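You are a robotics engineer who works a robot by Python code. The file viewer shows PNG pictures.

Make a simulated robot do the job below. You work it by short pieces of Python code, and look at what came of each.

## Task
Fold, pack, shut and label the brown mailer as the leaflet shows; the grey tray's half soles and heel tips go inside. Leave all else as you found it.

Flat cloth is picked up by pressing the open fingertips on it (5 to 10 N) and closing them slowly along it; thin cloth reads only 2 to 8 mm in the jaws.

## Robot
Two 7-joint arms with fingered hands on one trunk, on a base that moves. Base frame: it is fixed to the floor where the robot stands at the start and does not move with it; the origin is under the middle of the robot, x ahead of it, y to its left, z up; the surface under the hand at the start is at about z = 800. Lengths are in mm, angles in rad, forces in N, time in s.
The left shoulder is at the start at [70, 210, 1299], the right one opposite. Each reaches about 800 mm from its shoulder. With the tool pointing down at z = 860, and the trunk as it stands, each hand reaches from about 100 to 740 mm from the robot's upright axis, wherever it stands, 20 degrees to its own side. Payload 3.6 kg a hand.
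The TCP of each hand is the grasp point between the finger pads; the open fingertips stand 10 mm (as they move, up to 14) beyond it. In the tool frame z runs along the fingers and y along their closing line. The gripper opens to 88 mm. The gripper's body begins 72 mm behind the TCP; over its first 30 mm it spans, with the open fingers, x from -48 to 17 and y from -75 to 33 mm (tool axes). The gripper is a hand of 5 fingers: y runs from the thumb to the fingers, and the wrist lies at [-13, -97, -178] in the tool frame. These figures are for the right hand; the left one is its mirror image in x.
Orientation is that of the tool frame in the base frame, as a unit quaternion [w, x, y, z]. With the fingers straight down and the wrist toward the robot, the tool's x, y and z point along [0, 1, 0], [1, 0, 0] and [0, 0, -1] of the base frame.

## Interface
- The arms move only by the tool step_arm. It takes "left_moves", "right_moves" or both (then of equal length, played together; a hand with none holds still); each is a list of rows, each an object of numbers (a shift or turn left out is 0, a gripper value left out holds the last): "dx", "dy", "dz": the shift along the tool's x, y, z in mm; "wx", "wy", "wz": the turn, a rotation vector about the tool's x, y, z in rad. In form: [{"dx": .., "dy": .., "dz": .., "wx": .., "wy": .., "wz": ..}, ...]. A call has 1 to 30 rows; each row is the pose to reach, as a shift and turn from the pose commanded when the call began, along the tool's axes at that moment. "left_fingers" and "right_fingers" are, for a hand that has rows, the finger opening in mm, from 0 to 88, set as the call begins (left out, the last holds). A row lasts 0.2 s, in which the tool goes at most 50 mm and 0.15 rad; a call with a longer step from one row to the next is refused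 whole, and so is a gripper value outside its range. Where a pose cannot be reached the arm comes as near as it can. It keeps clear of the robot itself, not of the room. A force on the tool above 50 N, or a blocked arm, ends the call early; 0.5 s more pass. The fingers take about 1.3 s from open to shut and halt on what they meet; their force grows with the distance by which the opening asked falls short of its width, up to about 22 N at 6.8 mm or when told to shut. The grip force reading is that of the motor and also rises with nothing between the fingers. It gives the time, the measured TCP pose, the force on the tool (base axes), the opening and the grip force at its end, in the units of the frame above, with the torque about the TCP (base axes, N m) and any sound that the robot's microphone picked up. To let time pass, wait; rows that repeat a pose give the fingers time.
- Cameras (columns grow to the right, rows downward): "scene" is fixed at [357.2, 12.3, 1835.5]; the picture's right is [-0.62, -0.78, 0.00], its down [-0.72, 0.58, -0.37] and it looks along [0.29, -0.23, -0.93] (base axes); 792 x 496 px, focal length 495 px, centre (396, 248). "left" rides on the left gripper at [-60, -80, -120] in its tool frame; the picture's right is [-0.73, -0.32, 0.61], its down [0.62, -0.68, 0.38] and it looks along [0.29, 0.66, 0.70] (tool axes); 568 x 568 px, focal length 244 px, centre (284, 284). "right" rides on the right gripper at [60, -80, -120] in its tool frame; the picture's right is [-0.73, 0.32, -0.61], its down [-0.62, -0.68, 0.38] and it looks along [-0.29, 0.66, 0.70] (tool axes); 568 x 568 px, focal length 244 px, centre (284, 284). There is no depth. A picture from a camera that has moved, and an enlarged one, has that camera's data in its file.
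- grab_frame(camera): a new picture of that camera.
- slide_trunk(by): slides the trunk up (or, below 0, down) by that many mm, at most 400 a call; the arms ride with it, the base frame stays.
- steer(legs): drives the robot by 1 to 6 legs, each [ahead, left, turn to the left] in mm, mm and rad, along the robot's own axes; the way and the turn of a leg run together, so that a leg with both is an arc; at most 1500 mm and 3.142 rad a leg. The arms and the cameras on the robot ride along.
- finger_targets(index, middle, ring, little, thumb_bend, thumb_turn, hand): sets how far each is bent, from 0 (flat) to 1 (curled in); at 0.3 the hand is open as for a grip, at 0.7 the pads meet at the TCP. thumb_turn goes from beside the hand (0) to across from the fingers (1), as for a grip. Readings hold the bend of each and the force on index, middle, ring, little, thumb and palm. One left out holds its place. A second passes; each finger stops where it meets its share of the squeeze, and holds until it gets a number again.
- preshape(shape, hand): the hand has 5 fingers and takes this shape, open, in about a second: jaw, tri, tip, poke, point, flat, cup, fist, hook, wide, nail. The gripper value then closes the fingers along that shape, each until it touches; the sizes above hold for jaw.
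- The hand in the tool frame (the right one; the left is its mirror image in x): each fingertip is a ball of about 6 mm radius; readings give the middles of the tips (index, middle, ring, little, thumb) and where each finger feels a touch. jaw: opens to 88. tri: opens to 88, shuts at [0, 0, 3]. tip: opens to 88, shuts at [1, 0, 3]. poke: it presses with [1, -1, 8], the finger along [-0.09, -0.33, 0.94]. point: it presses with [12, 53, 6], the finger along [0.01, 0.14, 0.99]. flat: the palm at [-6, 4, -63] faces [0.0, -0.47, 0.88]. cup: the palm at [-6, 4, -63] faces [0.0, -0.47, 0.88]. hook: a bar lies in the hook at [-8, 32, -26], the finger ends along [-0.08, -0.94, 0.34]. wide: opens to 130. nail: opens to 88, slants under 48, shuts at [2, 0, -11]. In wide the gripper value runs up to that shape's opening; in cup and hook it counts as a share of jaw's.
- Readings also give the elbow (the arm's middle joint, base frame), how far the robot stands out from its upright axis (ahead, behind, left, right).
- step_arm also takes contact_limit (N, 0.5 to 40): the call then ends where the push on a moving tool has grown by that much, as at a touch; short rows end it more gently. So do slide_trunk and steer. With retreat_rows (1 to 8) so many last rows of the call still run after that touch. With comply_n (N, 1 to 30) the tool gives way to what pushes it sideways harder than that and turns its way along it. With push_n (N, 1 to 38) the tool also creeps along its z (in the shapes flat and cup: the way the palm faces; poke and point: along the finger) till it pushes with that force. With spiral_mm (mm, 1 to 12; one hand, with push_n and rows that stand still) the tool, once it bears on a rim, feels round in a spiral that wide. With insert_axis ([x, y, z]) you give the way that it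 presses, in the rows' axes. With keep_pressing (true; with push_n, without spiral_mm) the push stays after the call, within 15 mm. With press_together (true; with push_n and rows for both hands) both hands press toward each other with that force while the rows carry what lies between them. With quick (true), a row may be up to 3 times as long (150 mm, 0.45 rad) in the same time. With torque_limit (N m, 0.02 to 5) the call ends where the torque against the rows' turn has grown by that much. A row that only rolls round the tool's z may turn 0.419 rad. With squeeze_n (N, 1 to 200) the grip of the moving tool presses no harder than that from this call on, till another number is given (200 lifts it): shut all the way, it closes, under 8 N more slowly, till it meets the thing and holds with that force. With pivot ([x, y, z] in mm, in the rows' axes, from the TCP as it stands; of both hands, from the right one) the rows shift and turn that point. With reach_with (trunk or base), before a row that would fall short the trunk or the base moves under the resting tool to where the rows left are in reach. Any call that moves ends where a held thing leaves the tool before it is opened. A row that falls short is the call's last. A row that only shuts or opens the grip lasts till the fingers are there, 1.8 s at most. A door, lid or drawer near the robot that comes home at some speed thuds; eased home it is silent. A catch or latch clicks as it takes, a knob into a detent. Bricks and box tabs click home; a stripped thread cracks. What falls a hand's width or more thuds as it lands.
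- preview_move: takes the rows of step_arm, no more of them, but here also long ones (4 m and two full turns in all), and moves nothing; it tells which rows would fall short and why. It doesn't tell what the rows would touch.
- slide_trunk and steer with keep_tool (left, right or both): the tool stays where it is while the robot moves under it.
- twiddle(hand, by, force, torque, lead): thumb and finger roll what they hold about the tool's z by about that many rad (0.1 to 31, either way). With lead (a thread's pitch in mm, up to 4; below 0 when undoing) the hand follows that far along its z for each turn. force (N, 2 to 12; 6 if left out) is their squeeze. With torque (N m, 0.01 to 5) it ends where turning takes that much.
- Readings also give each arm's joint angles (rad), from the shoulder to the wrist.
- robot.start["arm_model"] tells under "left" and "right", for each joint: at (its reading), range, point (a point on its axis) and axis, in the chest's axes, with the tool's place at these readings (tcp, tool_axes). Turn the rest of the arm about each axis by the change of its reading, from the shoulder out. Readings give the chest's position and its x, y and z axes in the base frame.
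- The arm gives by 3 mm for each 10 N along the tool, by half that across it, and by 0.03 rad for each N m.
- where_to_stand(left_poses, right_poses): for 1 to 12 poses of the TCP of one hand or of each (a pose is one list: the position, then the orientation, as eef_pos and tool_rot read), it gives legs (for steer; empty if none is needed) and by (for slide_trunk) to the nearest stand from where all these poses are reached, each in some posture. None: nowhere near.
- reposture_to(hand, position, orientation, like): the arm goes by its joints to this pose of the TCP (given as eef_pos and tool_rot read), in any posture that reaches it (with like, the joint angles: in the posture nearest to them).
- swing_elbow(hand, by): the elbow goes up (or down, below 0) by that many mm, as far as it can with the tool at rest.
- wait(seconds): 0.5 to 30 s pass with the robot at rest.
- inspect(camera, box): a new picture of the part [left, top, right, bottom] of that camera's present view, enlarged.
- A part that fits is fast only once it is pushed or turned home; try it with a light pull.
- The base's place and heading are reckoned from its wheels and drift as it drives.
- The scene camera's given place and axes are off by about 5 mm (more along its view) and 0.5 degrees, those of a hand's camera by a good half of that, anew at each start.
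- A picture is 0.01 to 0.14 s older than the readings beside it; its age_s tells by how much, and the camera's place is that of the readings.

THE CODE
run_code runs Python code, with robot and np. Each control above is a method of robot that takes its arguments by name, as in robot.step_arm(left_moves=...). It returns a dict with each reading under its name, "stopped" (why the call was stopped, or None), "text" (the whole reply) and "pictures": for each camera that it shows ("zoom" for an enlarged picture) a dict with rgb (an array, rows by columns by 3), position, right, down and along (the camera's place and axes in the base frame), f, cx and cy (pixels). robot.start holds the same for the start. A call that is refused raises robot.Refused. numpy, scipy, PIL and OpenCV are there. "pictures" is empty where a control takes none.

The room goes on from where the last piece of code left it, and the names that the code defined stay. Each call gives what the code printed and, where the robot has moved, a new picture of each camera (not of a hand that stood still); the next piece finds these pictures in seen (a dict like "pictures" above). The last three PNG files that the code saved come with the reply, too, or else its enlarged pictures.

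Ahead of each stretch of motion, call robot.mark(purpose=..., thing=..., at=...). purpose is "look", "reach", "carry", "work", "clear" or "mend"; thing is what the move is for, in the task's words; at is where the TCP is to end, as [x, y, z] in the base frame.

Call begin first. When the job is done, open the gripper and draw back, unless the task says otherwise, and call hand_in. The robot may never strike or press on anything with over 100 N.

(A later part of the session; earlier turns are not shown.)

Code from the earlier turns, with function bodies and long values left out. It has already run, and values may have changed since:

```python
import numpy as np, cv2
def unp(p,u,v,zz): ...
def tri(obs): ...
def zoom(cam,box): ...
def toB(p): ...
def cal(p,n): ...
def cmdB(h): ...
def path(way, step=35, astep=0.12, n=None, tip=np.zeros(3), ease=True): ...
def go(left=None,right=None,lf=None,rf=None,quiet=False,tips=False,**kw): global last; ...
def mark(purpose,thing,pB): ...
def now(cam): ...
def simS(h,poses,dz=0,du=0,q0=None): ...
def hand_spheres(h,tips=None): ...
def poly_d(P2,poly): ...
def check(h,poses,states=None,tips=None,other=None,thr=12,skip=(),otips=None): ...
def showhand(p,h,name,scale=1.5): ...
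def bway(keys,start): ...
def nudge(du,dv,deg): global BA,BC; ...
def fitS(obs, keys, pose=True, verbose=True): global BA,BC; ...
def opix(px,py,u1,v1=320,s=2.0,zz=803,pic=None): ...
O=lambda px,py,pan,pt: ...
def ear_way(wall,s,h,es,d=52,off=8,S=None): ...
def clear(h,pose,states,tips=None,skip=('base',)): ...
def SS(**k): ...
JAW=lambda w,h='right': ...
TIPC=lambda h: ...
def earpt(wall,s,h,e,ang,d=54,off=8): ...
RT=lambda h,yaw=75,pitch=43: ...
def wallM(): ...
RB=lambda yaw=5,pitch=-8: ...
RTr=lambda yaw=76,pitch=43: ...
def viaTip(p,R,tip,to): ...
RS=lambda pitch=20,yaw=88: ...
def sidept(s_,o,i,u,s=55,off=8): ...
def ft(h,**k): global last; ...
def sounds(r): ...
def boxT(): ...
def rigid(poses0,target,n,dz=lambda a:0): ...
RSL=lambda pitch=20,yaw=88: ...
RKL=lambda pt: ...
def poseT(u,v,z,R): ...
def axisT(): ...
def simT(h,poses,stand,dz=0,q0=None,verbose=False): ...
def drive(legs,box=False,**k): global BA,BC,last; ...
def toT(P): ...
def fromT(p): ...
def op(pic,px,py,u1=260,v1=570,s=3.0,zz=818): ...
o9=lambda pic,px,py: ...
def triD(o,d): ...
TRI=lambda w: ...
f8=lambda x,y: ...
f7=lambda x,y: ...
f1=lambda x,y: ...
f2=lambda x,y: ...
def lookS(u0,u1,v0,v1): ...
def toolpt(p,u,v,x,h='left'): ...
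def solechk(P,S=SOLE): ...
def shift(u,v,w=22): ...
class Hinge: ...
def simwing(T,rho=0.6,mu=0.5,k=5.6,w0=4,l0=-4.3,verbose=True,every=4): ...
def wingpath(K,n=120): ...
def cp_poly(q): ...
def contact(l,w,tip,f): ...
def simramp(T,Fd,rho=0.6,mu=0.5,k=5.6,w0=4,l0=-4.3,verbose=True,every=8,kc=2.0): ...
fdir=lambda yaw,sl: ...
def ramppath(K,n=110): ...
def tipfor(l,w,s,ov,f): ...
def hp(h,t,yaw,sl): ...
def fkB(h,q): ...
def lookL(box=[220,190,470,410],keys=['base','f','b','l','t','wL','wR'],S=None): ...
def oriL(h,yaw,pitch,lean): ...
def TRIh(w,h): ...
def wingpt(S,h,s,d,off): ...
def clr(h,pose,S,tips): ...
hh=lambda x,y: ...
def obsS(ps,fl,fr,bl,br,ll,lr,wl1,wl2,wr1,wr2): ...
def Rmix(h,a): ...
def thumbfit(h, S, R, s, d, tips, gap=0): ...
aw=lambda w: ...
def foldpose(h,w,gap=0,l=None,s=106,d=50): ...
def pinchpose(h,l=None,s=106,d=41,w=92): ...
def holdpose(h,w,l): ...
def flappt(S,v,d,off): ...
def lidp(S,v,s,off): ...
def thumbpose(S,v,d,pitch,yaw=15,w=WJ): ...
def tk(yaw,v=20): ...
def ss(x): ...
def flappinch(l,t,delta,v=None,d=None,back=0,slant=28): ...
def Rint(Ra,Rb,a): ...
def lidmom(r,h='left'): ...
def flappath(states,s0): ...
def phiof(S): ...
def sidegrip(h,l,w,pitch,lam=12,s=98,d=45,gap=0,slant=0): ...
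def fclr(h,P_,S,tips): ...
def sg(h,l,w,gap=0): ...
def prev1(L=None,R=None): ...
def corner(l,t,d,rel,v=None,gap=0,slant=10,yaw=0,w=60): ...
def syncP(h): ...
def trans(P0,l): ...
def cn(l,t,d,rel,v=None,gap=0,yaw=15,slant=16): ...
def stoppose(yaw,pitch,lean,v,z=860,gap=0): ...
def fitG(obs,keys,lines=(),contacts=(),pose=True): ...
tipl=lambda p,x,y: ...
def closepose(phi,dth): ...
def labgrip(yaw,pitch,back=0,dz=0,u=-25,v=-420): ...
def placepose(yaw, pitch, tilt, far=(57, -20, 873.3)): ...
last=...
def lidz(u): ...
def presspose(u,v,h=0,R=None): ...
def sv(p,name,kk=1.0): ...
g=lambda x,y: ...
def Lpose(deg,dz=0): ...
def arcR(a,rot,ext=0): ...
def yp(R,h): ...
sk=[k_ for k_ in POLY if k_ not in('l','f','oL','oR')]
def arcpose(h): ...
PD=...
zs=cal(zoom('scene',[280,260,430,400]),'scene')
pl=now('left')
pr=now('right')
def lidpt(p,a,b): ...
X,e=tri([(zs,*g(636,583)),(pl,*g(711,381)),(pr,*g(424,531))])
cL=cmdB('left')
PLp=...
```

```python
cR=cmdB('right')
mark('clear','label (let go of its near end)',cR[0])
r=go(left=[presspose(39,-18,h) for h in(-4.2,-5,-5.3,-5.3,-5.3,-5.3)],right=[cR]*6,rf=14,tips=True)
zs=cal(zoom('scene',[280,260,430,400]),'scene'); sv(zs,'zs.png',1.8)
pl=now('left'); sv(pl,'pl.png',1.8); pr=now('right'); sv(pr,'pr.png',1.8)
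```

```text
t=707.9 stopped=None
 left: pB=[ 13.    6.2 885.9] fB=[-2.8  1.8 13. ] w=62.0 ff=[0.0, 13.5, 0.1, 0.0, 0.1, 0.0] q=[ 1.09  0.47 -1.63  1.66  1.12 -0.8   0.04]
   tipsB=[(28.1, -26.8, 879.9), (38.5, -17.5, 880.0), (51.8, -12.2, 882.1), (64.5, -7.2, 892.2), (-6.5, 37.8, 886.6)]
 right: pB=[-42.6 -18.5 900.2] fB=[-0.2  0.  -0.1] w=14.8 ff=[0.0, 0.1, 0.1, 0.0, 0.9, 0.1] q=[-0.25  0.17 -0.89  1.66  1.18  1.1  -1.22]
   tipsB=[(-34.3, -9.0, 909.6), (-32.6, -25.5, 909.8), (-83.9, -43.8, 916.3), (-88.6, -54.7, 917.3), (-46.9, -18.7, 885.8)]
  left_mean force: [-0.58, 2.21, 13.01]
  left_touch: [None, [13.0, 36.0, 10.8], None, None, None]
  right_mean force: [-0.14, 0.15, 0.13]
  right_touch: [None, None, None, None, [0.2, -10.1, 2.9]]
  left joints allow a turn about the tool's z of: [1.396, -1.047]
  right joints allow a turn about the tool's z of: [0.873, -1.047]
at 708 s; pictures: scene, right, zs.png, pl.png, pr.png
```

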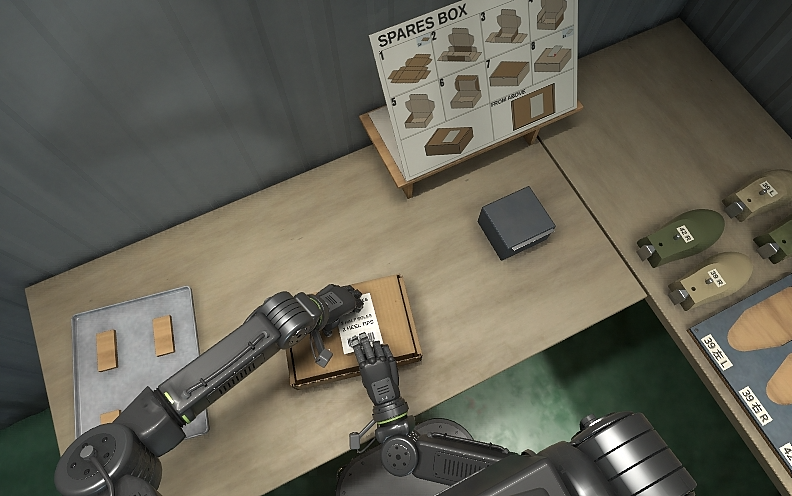

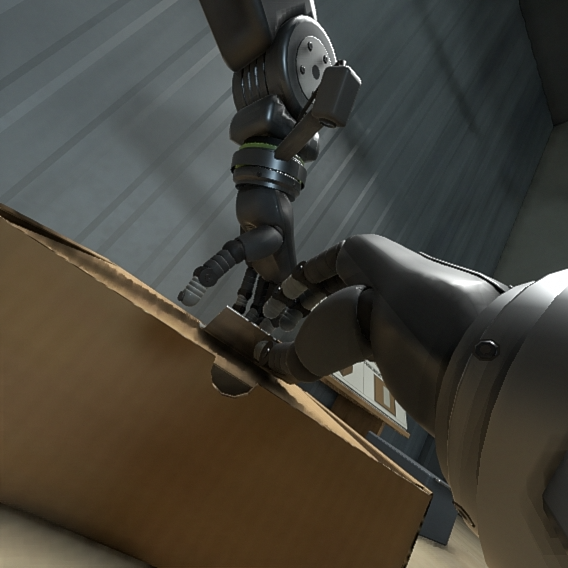

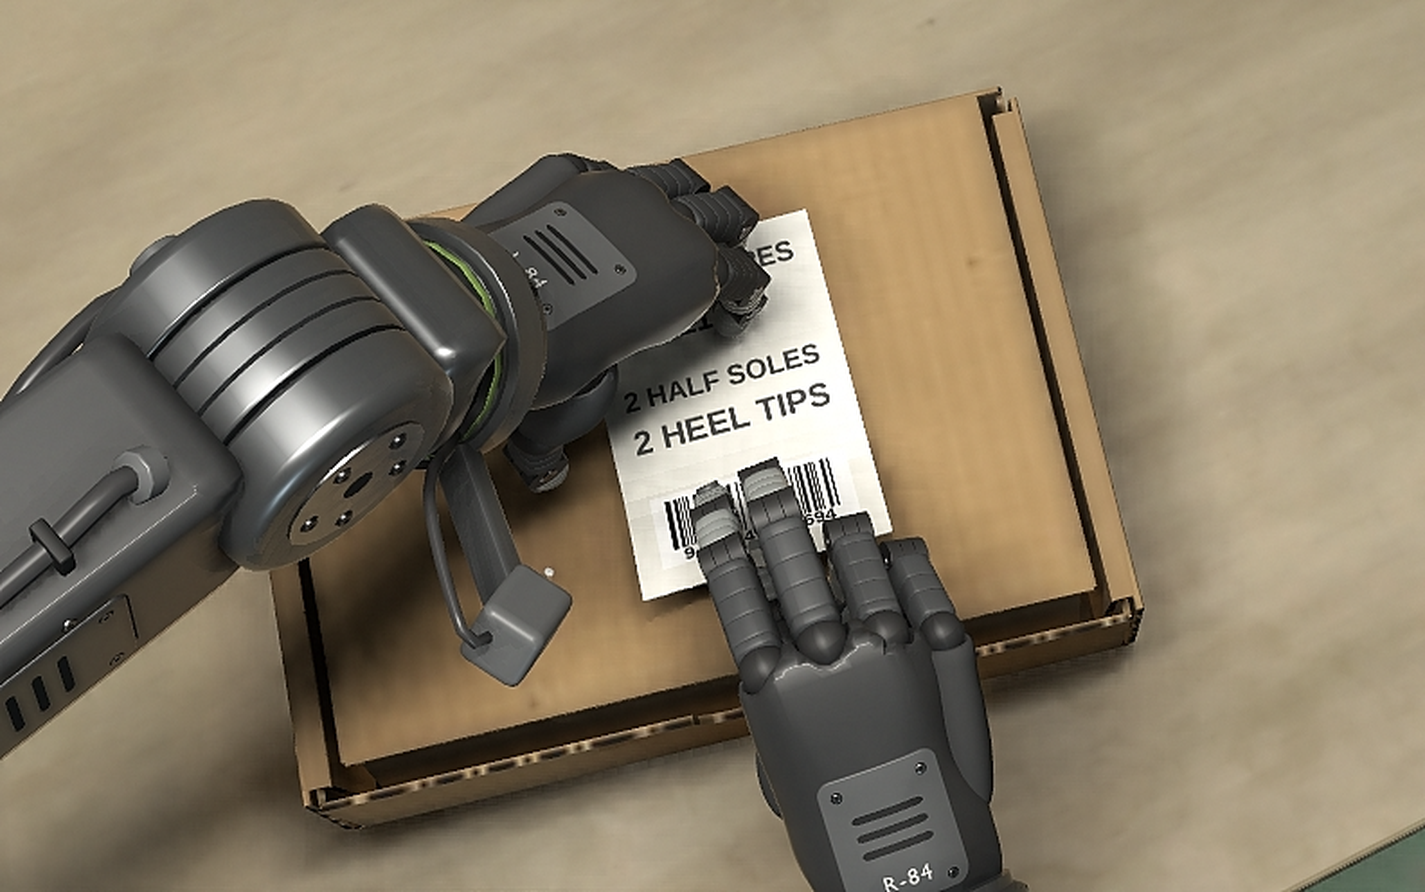

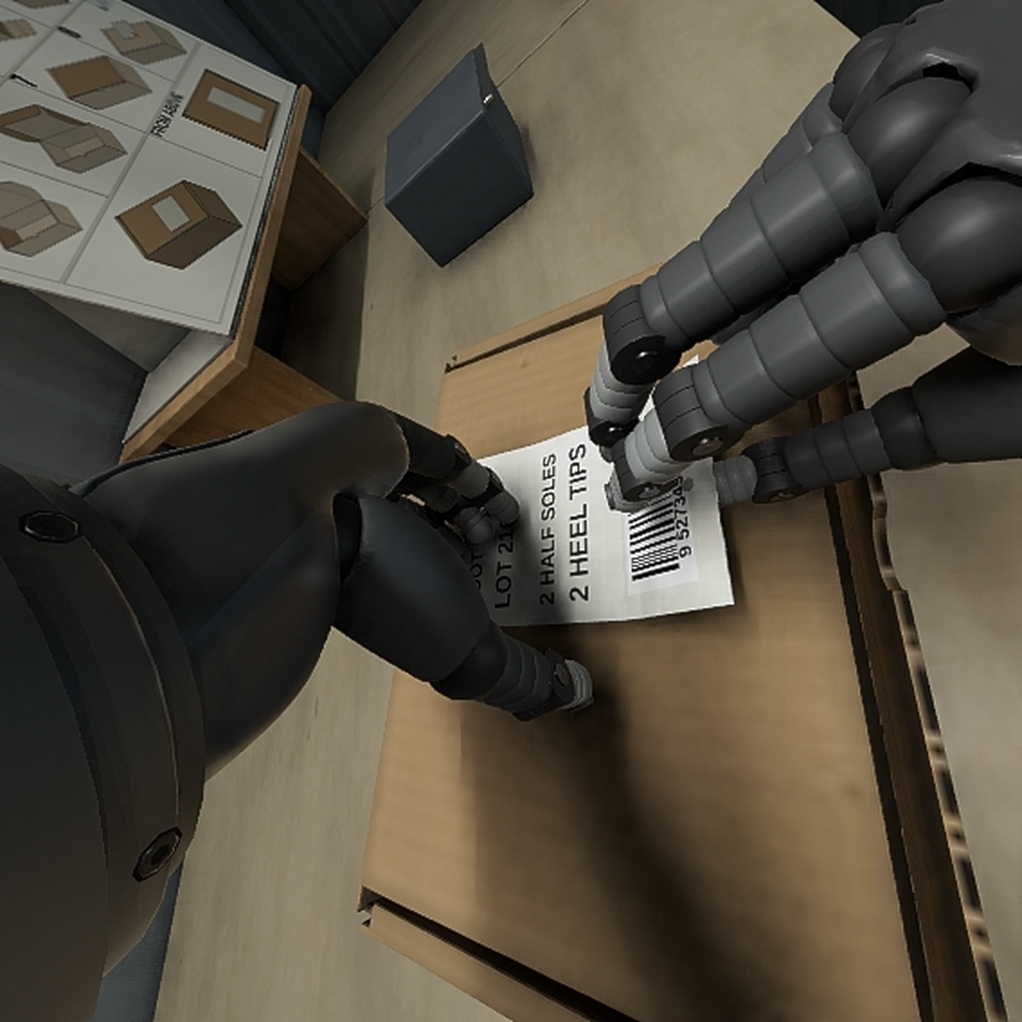

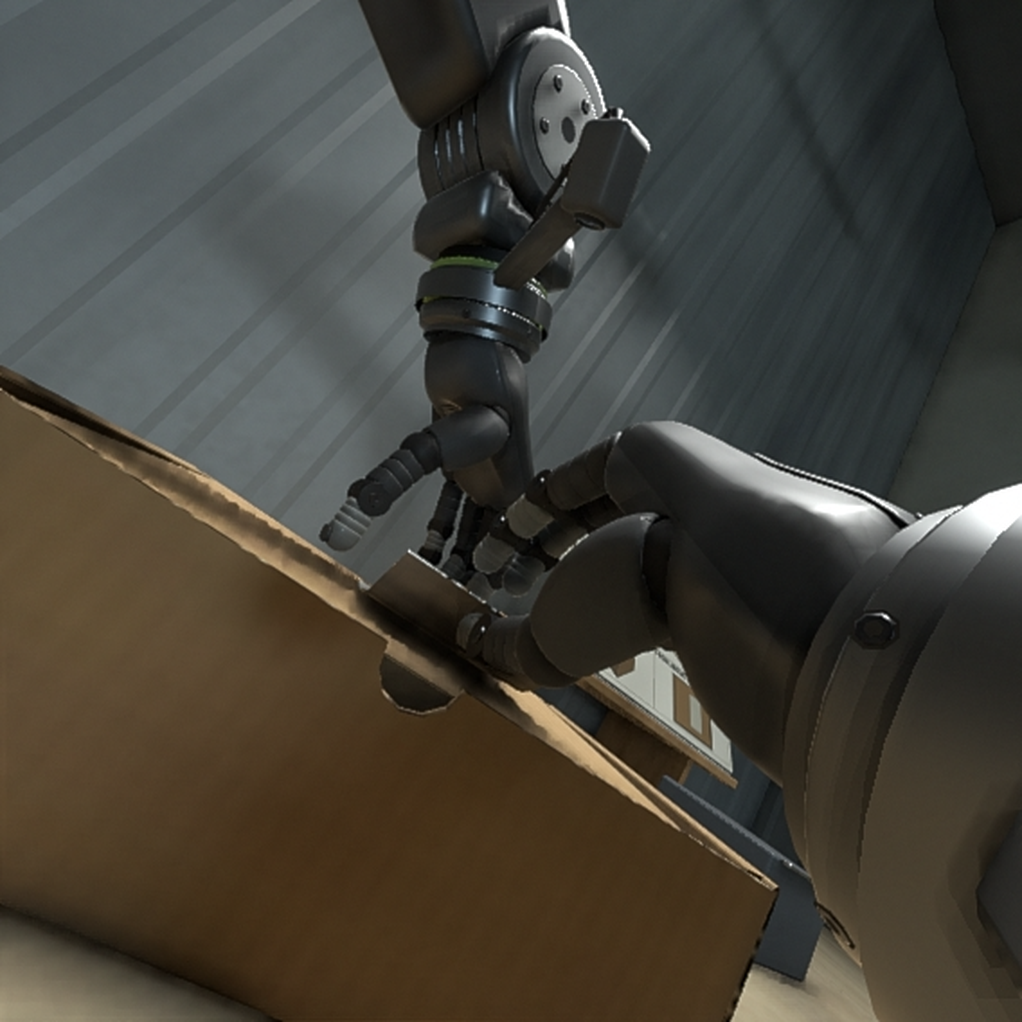

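```python
cR=cmdB('right')
PO=[(cR[0]+[-d_,0,z_],cR[1]) for d_,z_ in((2,0),(5,0),(8,0),(11,0.3),(14,0.6),(18,1),(22,1.5),(26,2),(30,3))]
check('right',PO,thr=20,skip=sk)
mark('clear','label (draw the thumb out)',PO[-1][0])
r=go(right=PO,tips=True,contact_limit=4.5)
zs=cal(zoom('scene',[280,260,430,400]),'scene'); sv(zs,'zs.png',1.8)
pl=now('left'); sv(pl,'pl.png',1.8); pr=now('right'); sv(pr,'pr.png',1.8)
```

```text
right 9 rows: {'f': (5.2, 6, 'thumb'), 'l': (7.2, 0, 'thumb')}
t=709.2 stopped=stopped in row 4 (right hand): the force on the tool changed by as much as was asked; the commanded pose now lies on the row's line, as far along as the tool got
 left: pB=[ 14.4   5.8 888.3] fB=[-1.9  2.3  5.9] w=65.6 ff=[0.1, 5.4, 0.0, 0.0, 0.1, 0.1] q=[ 1.09  0.48 -1.63  1.68  1.11 -0.79  0.04]
   tipsB=[(29.6, -27.3, 882.6), (44.2, -22.6, 881.0), (53.2, -12.7, 884.9), (65.8, -7.6, 894.9), (-5.1, 37.3, 888.7)]
 right: pB=[-46.7 -19.6 898.4] fB=[ 0.6 -0.1 -0.2] w=14.5 ff=[0.0, 0.0, 0.0, 0.0, 0.6, 0.0] q=[-0.26  0.17 -0.89  1.66  1.17  1.1  -1.21]
   tipsB=[(-38.4, -10.1, 907.8), (-36.7, -26.6, 908.0), (-87.9, -44.9, 914.5), (-92.6, -55.8, 915.5), (-50.9, -19.8, 884.0)]
  left_touch: [None, [12.8, 41.9, 9.6], None, None, None]
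  right_touch: [None, None, None, None, [0.2, -9.6, 3.1]]
  right joints allow a turn about the tool's z of: [0.873, -1.047]
  stopped in row 4 (right hand): the force on the tool changed by as much as was asked; the commanded pose now lies on the row's line, as far along as the tool got
at 709 s; pictures: scene, right, left, zs.png, pl.png, pr.png
```

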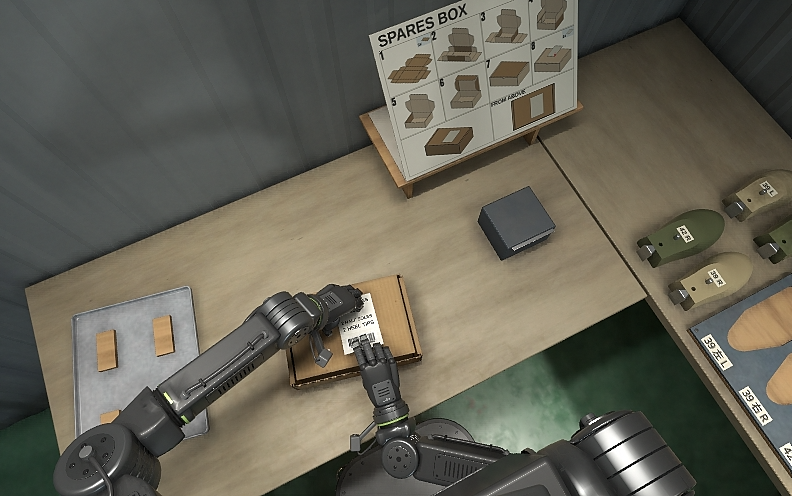

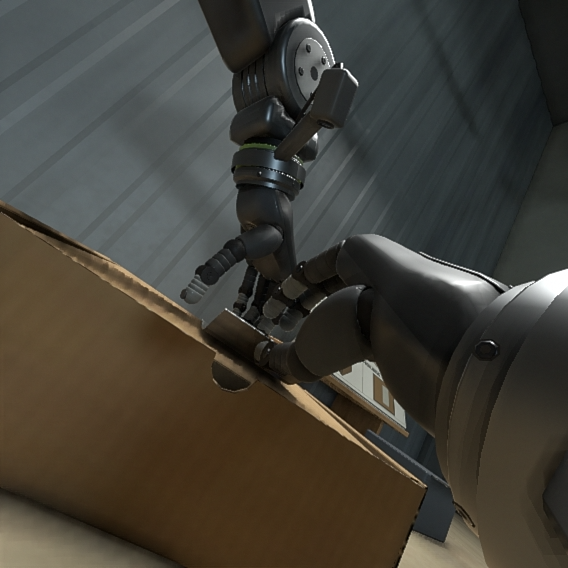

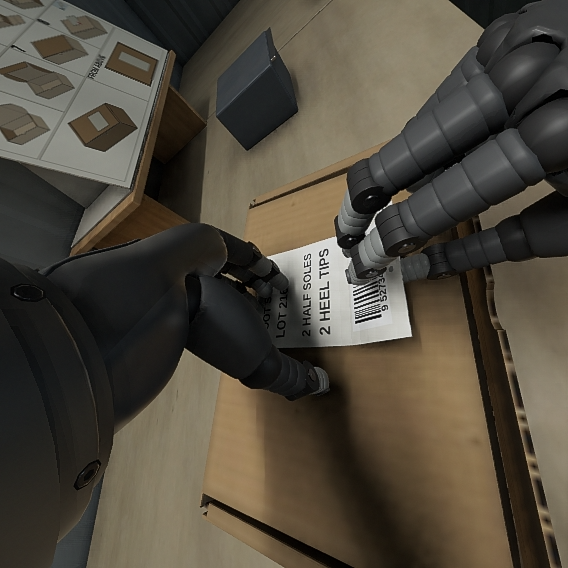

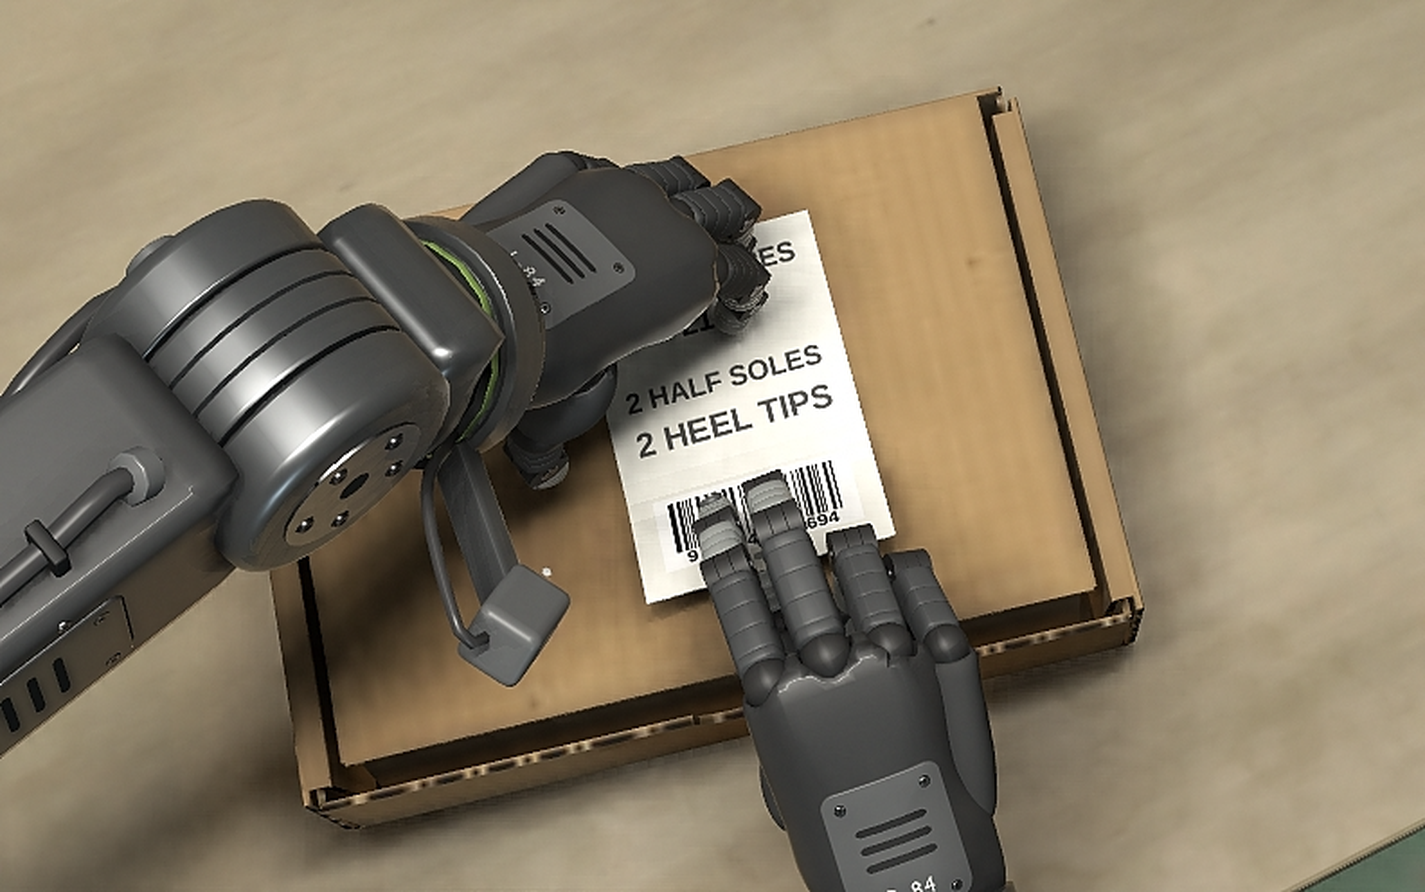

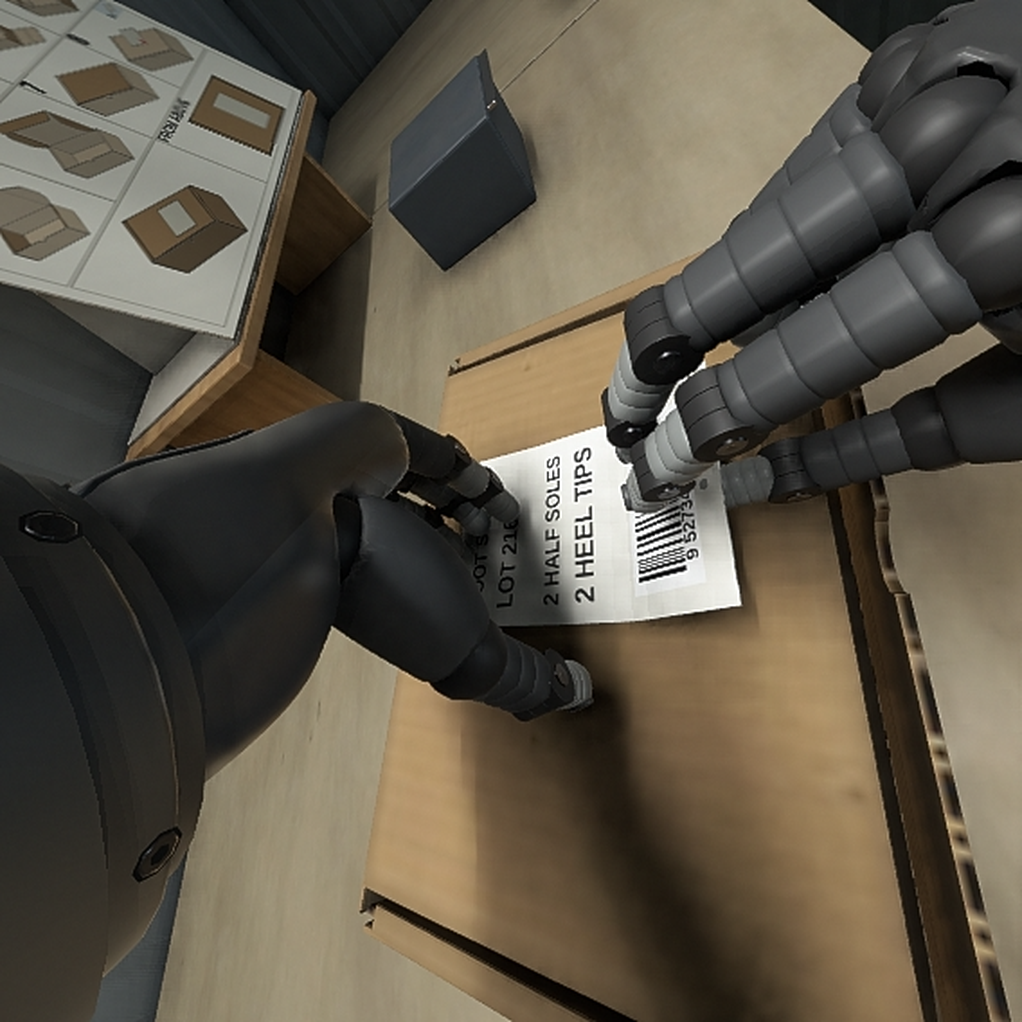

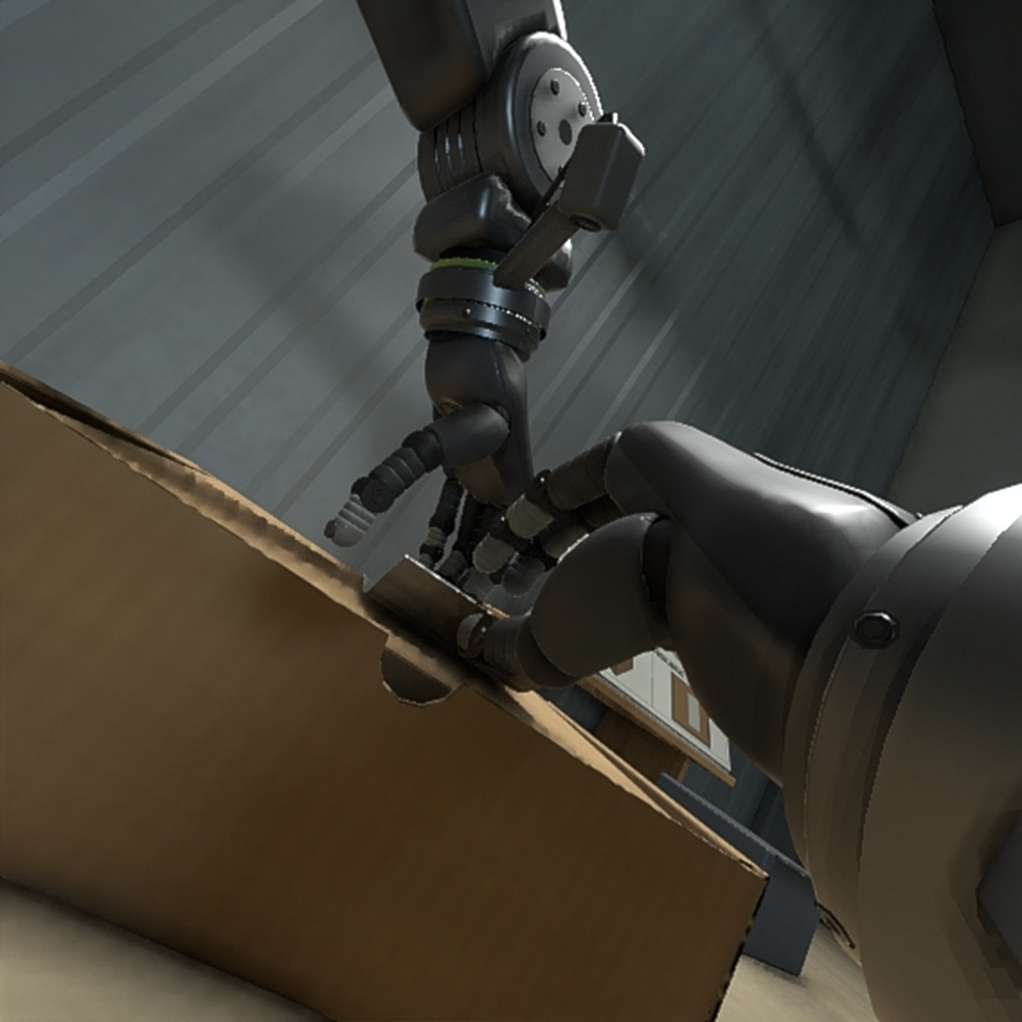

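```python
print(syncP('left'),syncP('right')); cL=cmdB('left'); cR=cmdB('right'); print(cL[0],cR[0],yp(cL[1],'left'),yp(cR[1],'right'))
print(np.array(last['left_fingertips']))
for u_ in(14,10,6,2):
    check('left',[presspose(u_,-18,-3)],thr=40,skip=sk+['l'])
zl=cal(zoom('left',[340,220,440,320]),'left'); sv(zl,'zl.png',1.5)
zr=cal(zoom('right',[190,280,330,420]),'right'); sv(zr,'zr.png',1.5)
```

```text
[-0.196  1.117 -2.414] [-0.068  0.415  0.403]
[ 13.786   6.707 885.886] [-46.898 -19.244 898.803] [60.  -4.9  2.8] [ 5.5 62.8  1.6]
[[ -4.8  36.4   2.7]
 [ 10.1  40.4   3.6]
 [ 22.9  36.5  -0.3]
 [ 36.   38.1 -10.9]
 [  0.4 -37.    2.8]]
left 1 rows: {'other hand': (18.9, 0, 'index')}
left 1 rows: {'other hand': (15.5, 0, 'index')}
left 1 rows: {'f': (38.8, 0, 'thumb tip'), 'other hand': (12.3, 0, 'index')}
left 1 rows: {'f': (34.9, 0, 'thumb tip'), 'other hand': (8.8, 0, 'index')}
at 709 s; pictures: scene, zl.png, zr.png
```

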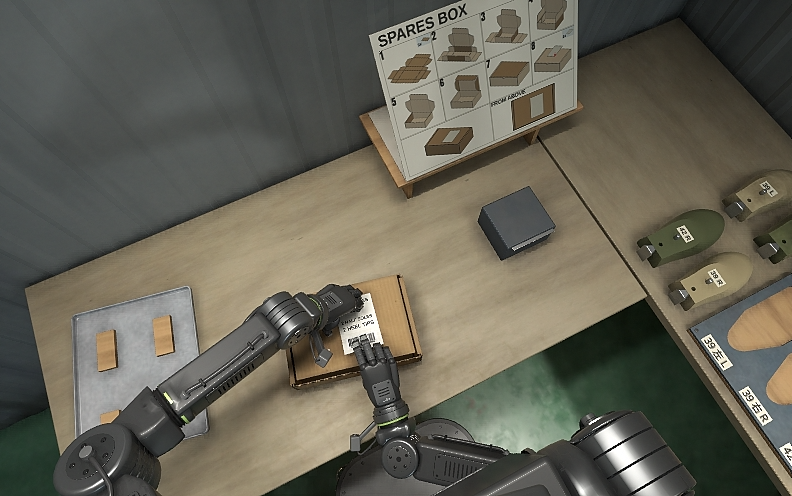

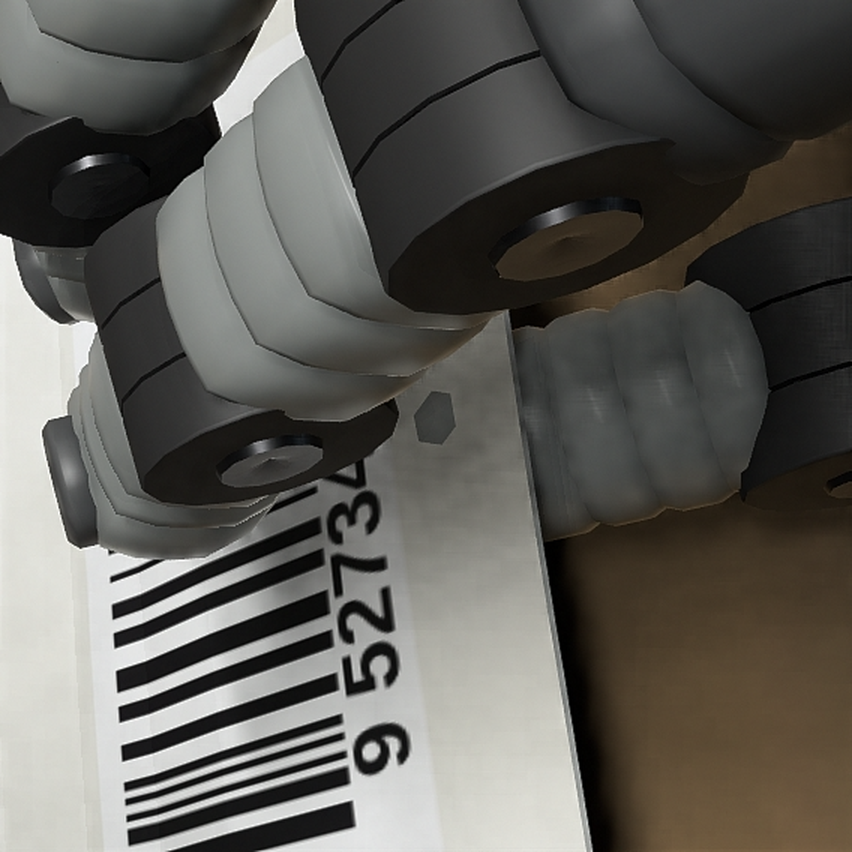

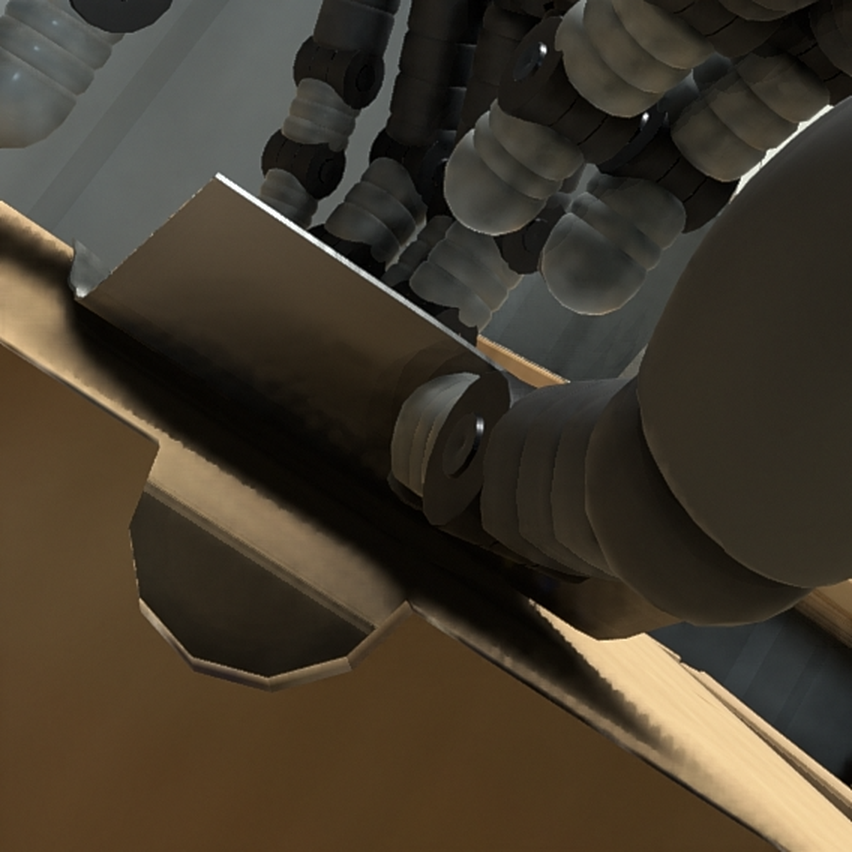

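```python
PM=path([cL,presspose(36,-18,6),presspose(22,-18,10),presspose(9,-18,6),presspose(8,-18,1.5)],step=12)+[presspose(8,-18,h) for h in(-0.5,-2.5,-4,-5.3,-5.3)]
check('left',PM,thr=30,skip=sk+['l'])
mark('work','label (press its middle on)',PM[-1][0])
r=go(left=PM,tips=True)
zs=cal(zoom('scene',[280,260,430,400]),'scene'); sv(zs,'zs.png',1.8)
pl=now('left'); sv(pl,'pl.png',1.8)
```

```text
left 10 rows: {'other hand': (13.3, 9, 'index')}
t=711.5 stopped=None
 left: pB=[-19.2   6.9 885.4] fB=[ 1.  -1.  10.9] w=62.2 ff=[1.0, 10.0, 0.0, 0.0, 0.1, 0.0] q=[ 1.06  0.52 -1.64  1.8   1.   -0.82  0.15]
   tipsB=[(-4.1, -26.1, 879.3), (8.6, -18.2, 880.1), (19.5, -11.6, 881.6), (32.2, -6.6, 891.7), (-38.8, 38.4, 886.2)]
 right: pB=[-46.6 -19.9 899.2] fB=[ 0.4 -0.4 -0.5] w=14.1 ff=[0.1, 0.0, 0.0, 0.1, 0.4, 0.0] q=[-0.26  0.17 -0.89  1.66  1.17  1.1  -1.21]
   tipsB=[(-38.4, -10.4, 908.7), (-36.6, -26.9, 908.9), (-87.8, -45.3, 915.2), (-92.5, -56.3, 916.1), (-50.8, -20.4, 883.7)]
  left_touch: [[-6.7, 38.7, 8.7], [12.9, 34.7, 9.1], None, None, None]
  right_touch: [None, None, None, None, [0.8, -10.2, 2.6]]
  left joints allow a turn about the tool's z of: [1.92, -0.873]
at 712 s; pictures: scene, left, zs.png, pl.png
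```

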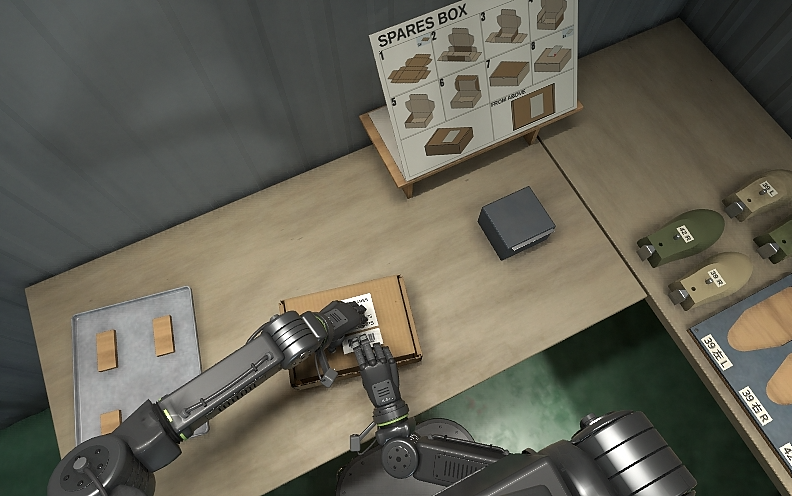

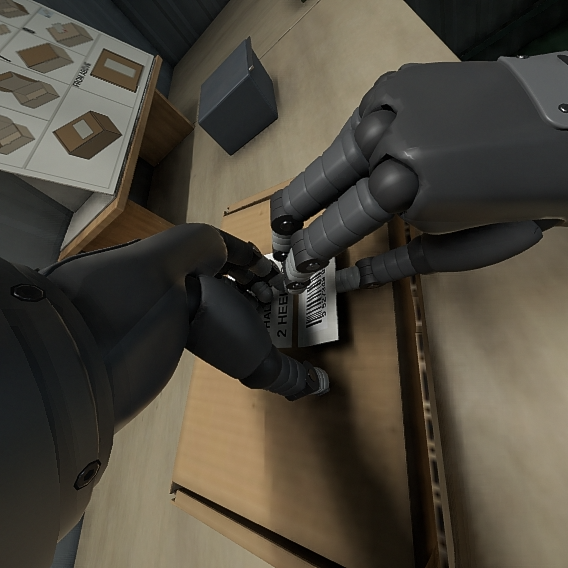

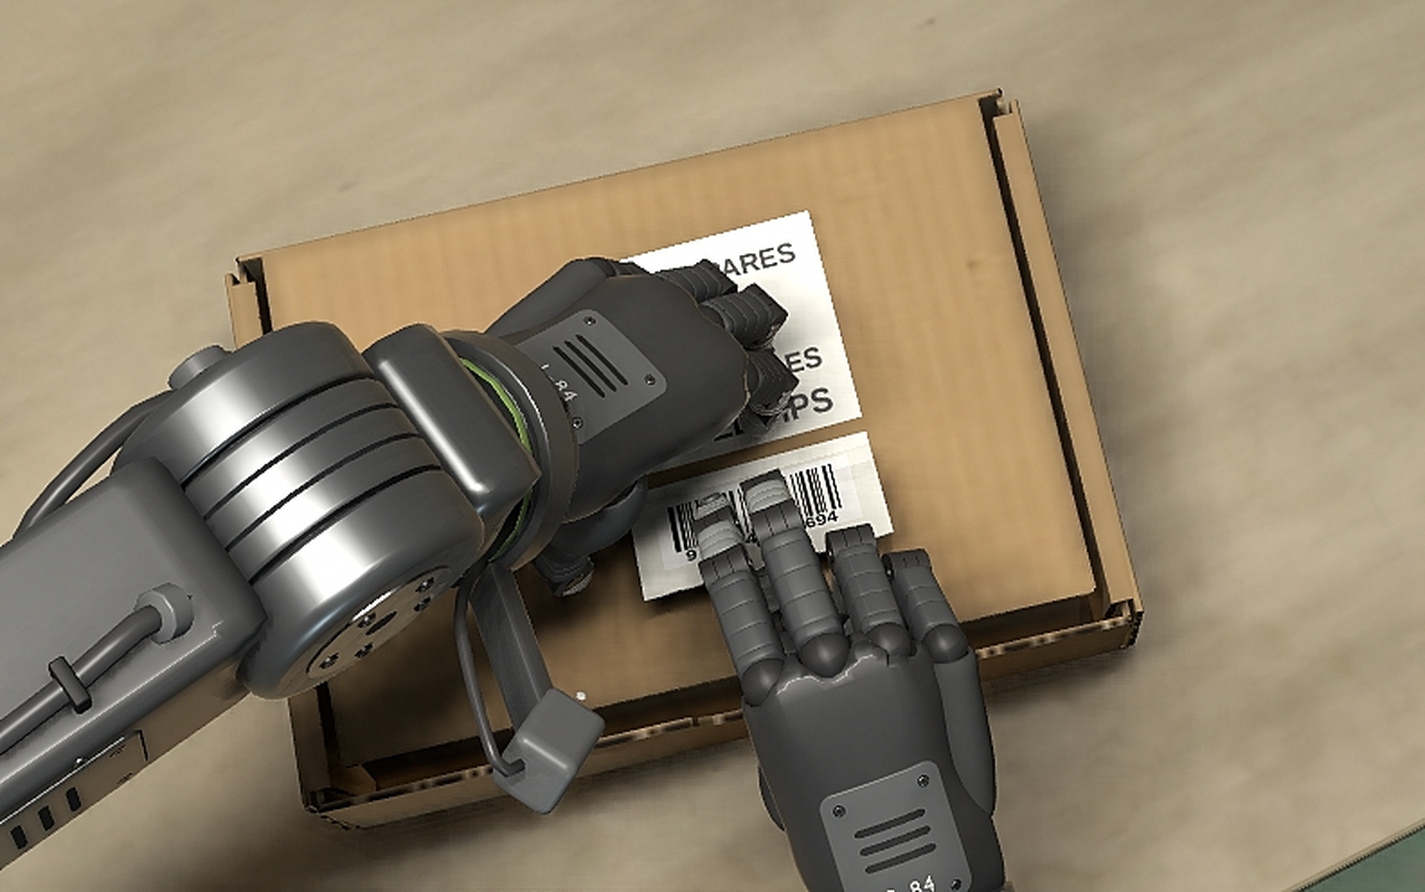

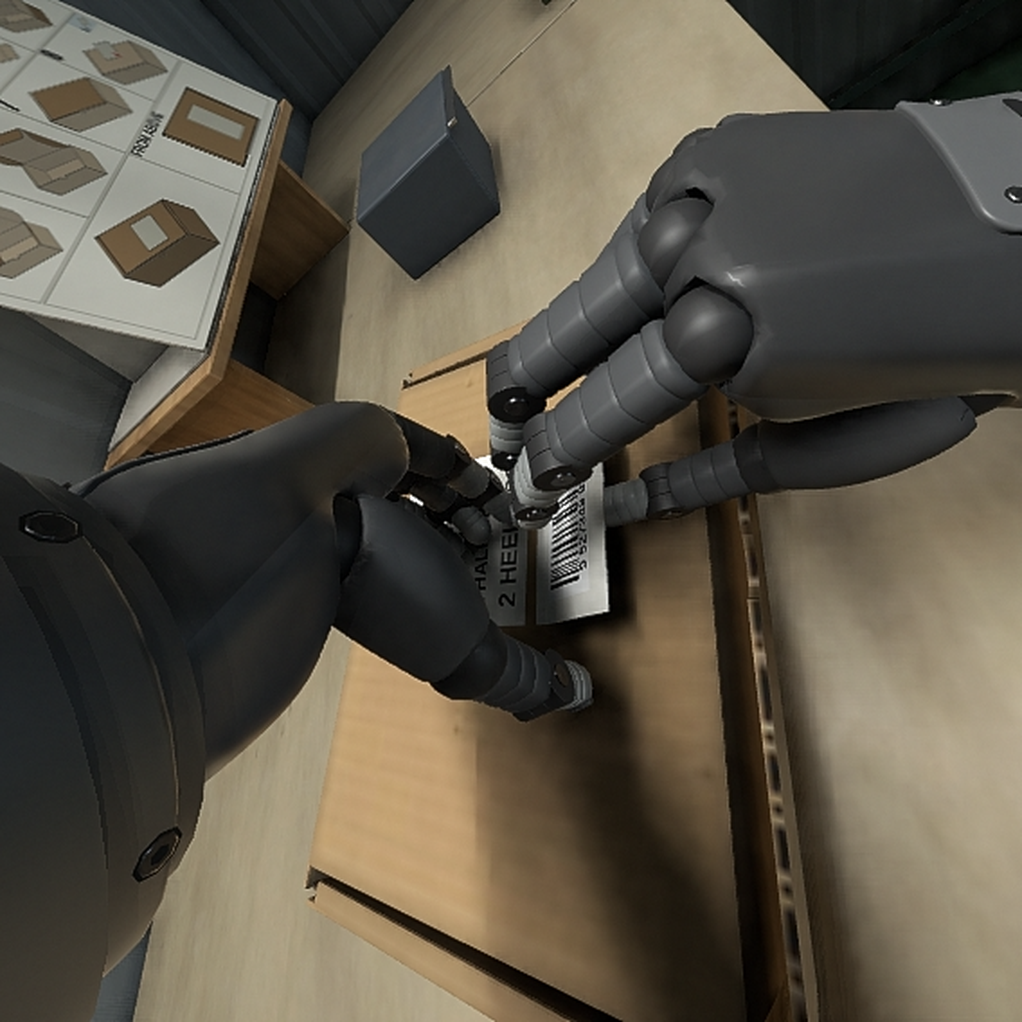

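```python
cR=cmdB('right')
PO=[(cR[0]+[-d_,0,z_],cR[1]) for d_,z_ in((1,0.2),(2,0.4),(3,0.6),(4,0.8),(5,1),(6,1),(7,1),(8,1),(9,1),(10,1),(11.5,1),(13,1),(15,1.2),(17,1.5),(20,2))]
mark('clear','label (draw the thumb out)',PO[-1][0])
r=go(right=PO,tips=True,contact_limit=9)
zs=cal(zoom('scene',[280,260,430,400]),'scene'); sv(zs,'zs.png',1.8)
pl=now('left'); sv(pl,'pl.png',1.8); pr=now('right'); sv(pr,'pr.png',1.8)
```

```text
t=715.0 stopped=None
 left: pB=[-18.3   6.7 885.1] fB=[-0.4  0.7 12.9] w=62.6 ff=[0.0, 12.8, 0.1, 0.0, 0.0, 0.1] q=[ 1.06  0.52 -1.64  1.8   1.   -0.82  0.15]
   tipsB=[(-3.2, -26.3, 879.0), (8.9, -18.1, 879.0), (20.4, -11.8, 881.5), (33.1, -6.9, 891.6), (-37.8, 38.3, 885.8)]
 right: pB=[-66.3 -20.2 901.7] fB=[ 1.1 -0.5  0.4] w=14.1 ff=[0.0, 0.1, 0.1, 0.0, 0.1, 0.0] q=[-0.3   0.18 -0.91  1.68  1.14  1.13 -1.22]
   tipsB=[(-58.1, -10.7, 911.2), (-56.3, -27.2, 911.4), (-107.5, -45.6, 917.7), (-112.2, -56.6, 918.6), (-71.4, -20.4, 887.8)]
  left_touch: [None, [13.1, 35.9, 9.9], None, None, None]
  right joints allow a turn about the tool's z of: [0.698, -1.047]
at 715 s; pictures: scene, right, zs.png, pl.png, pr.png
```

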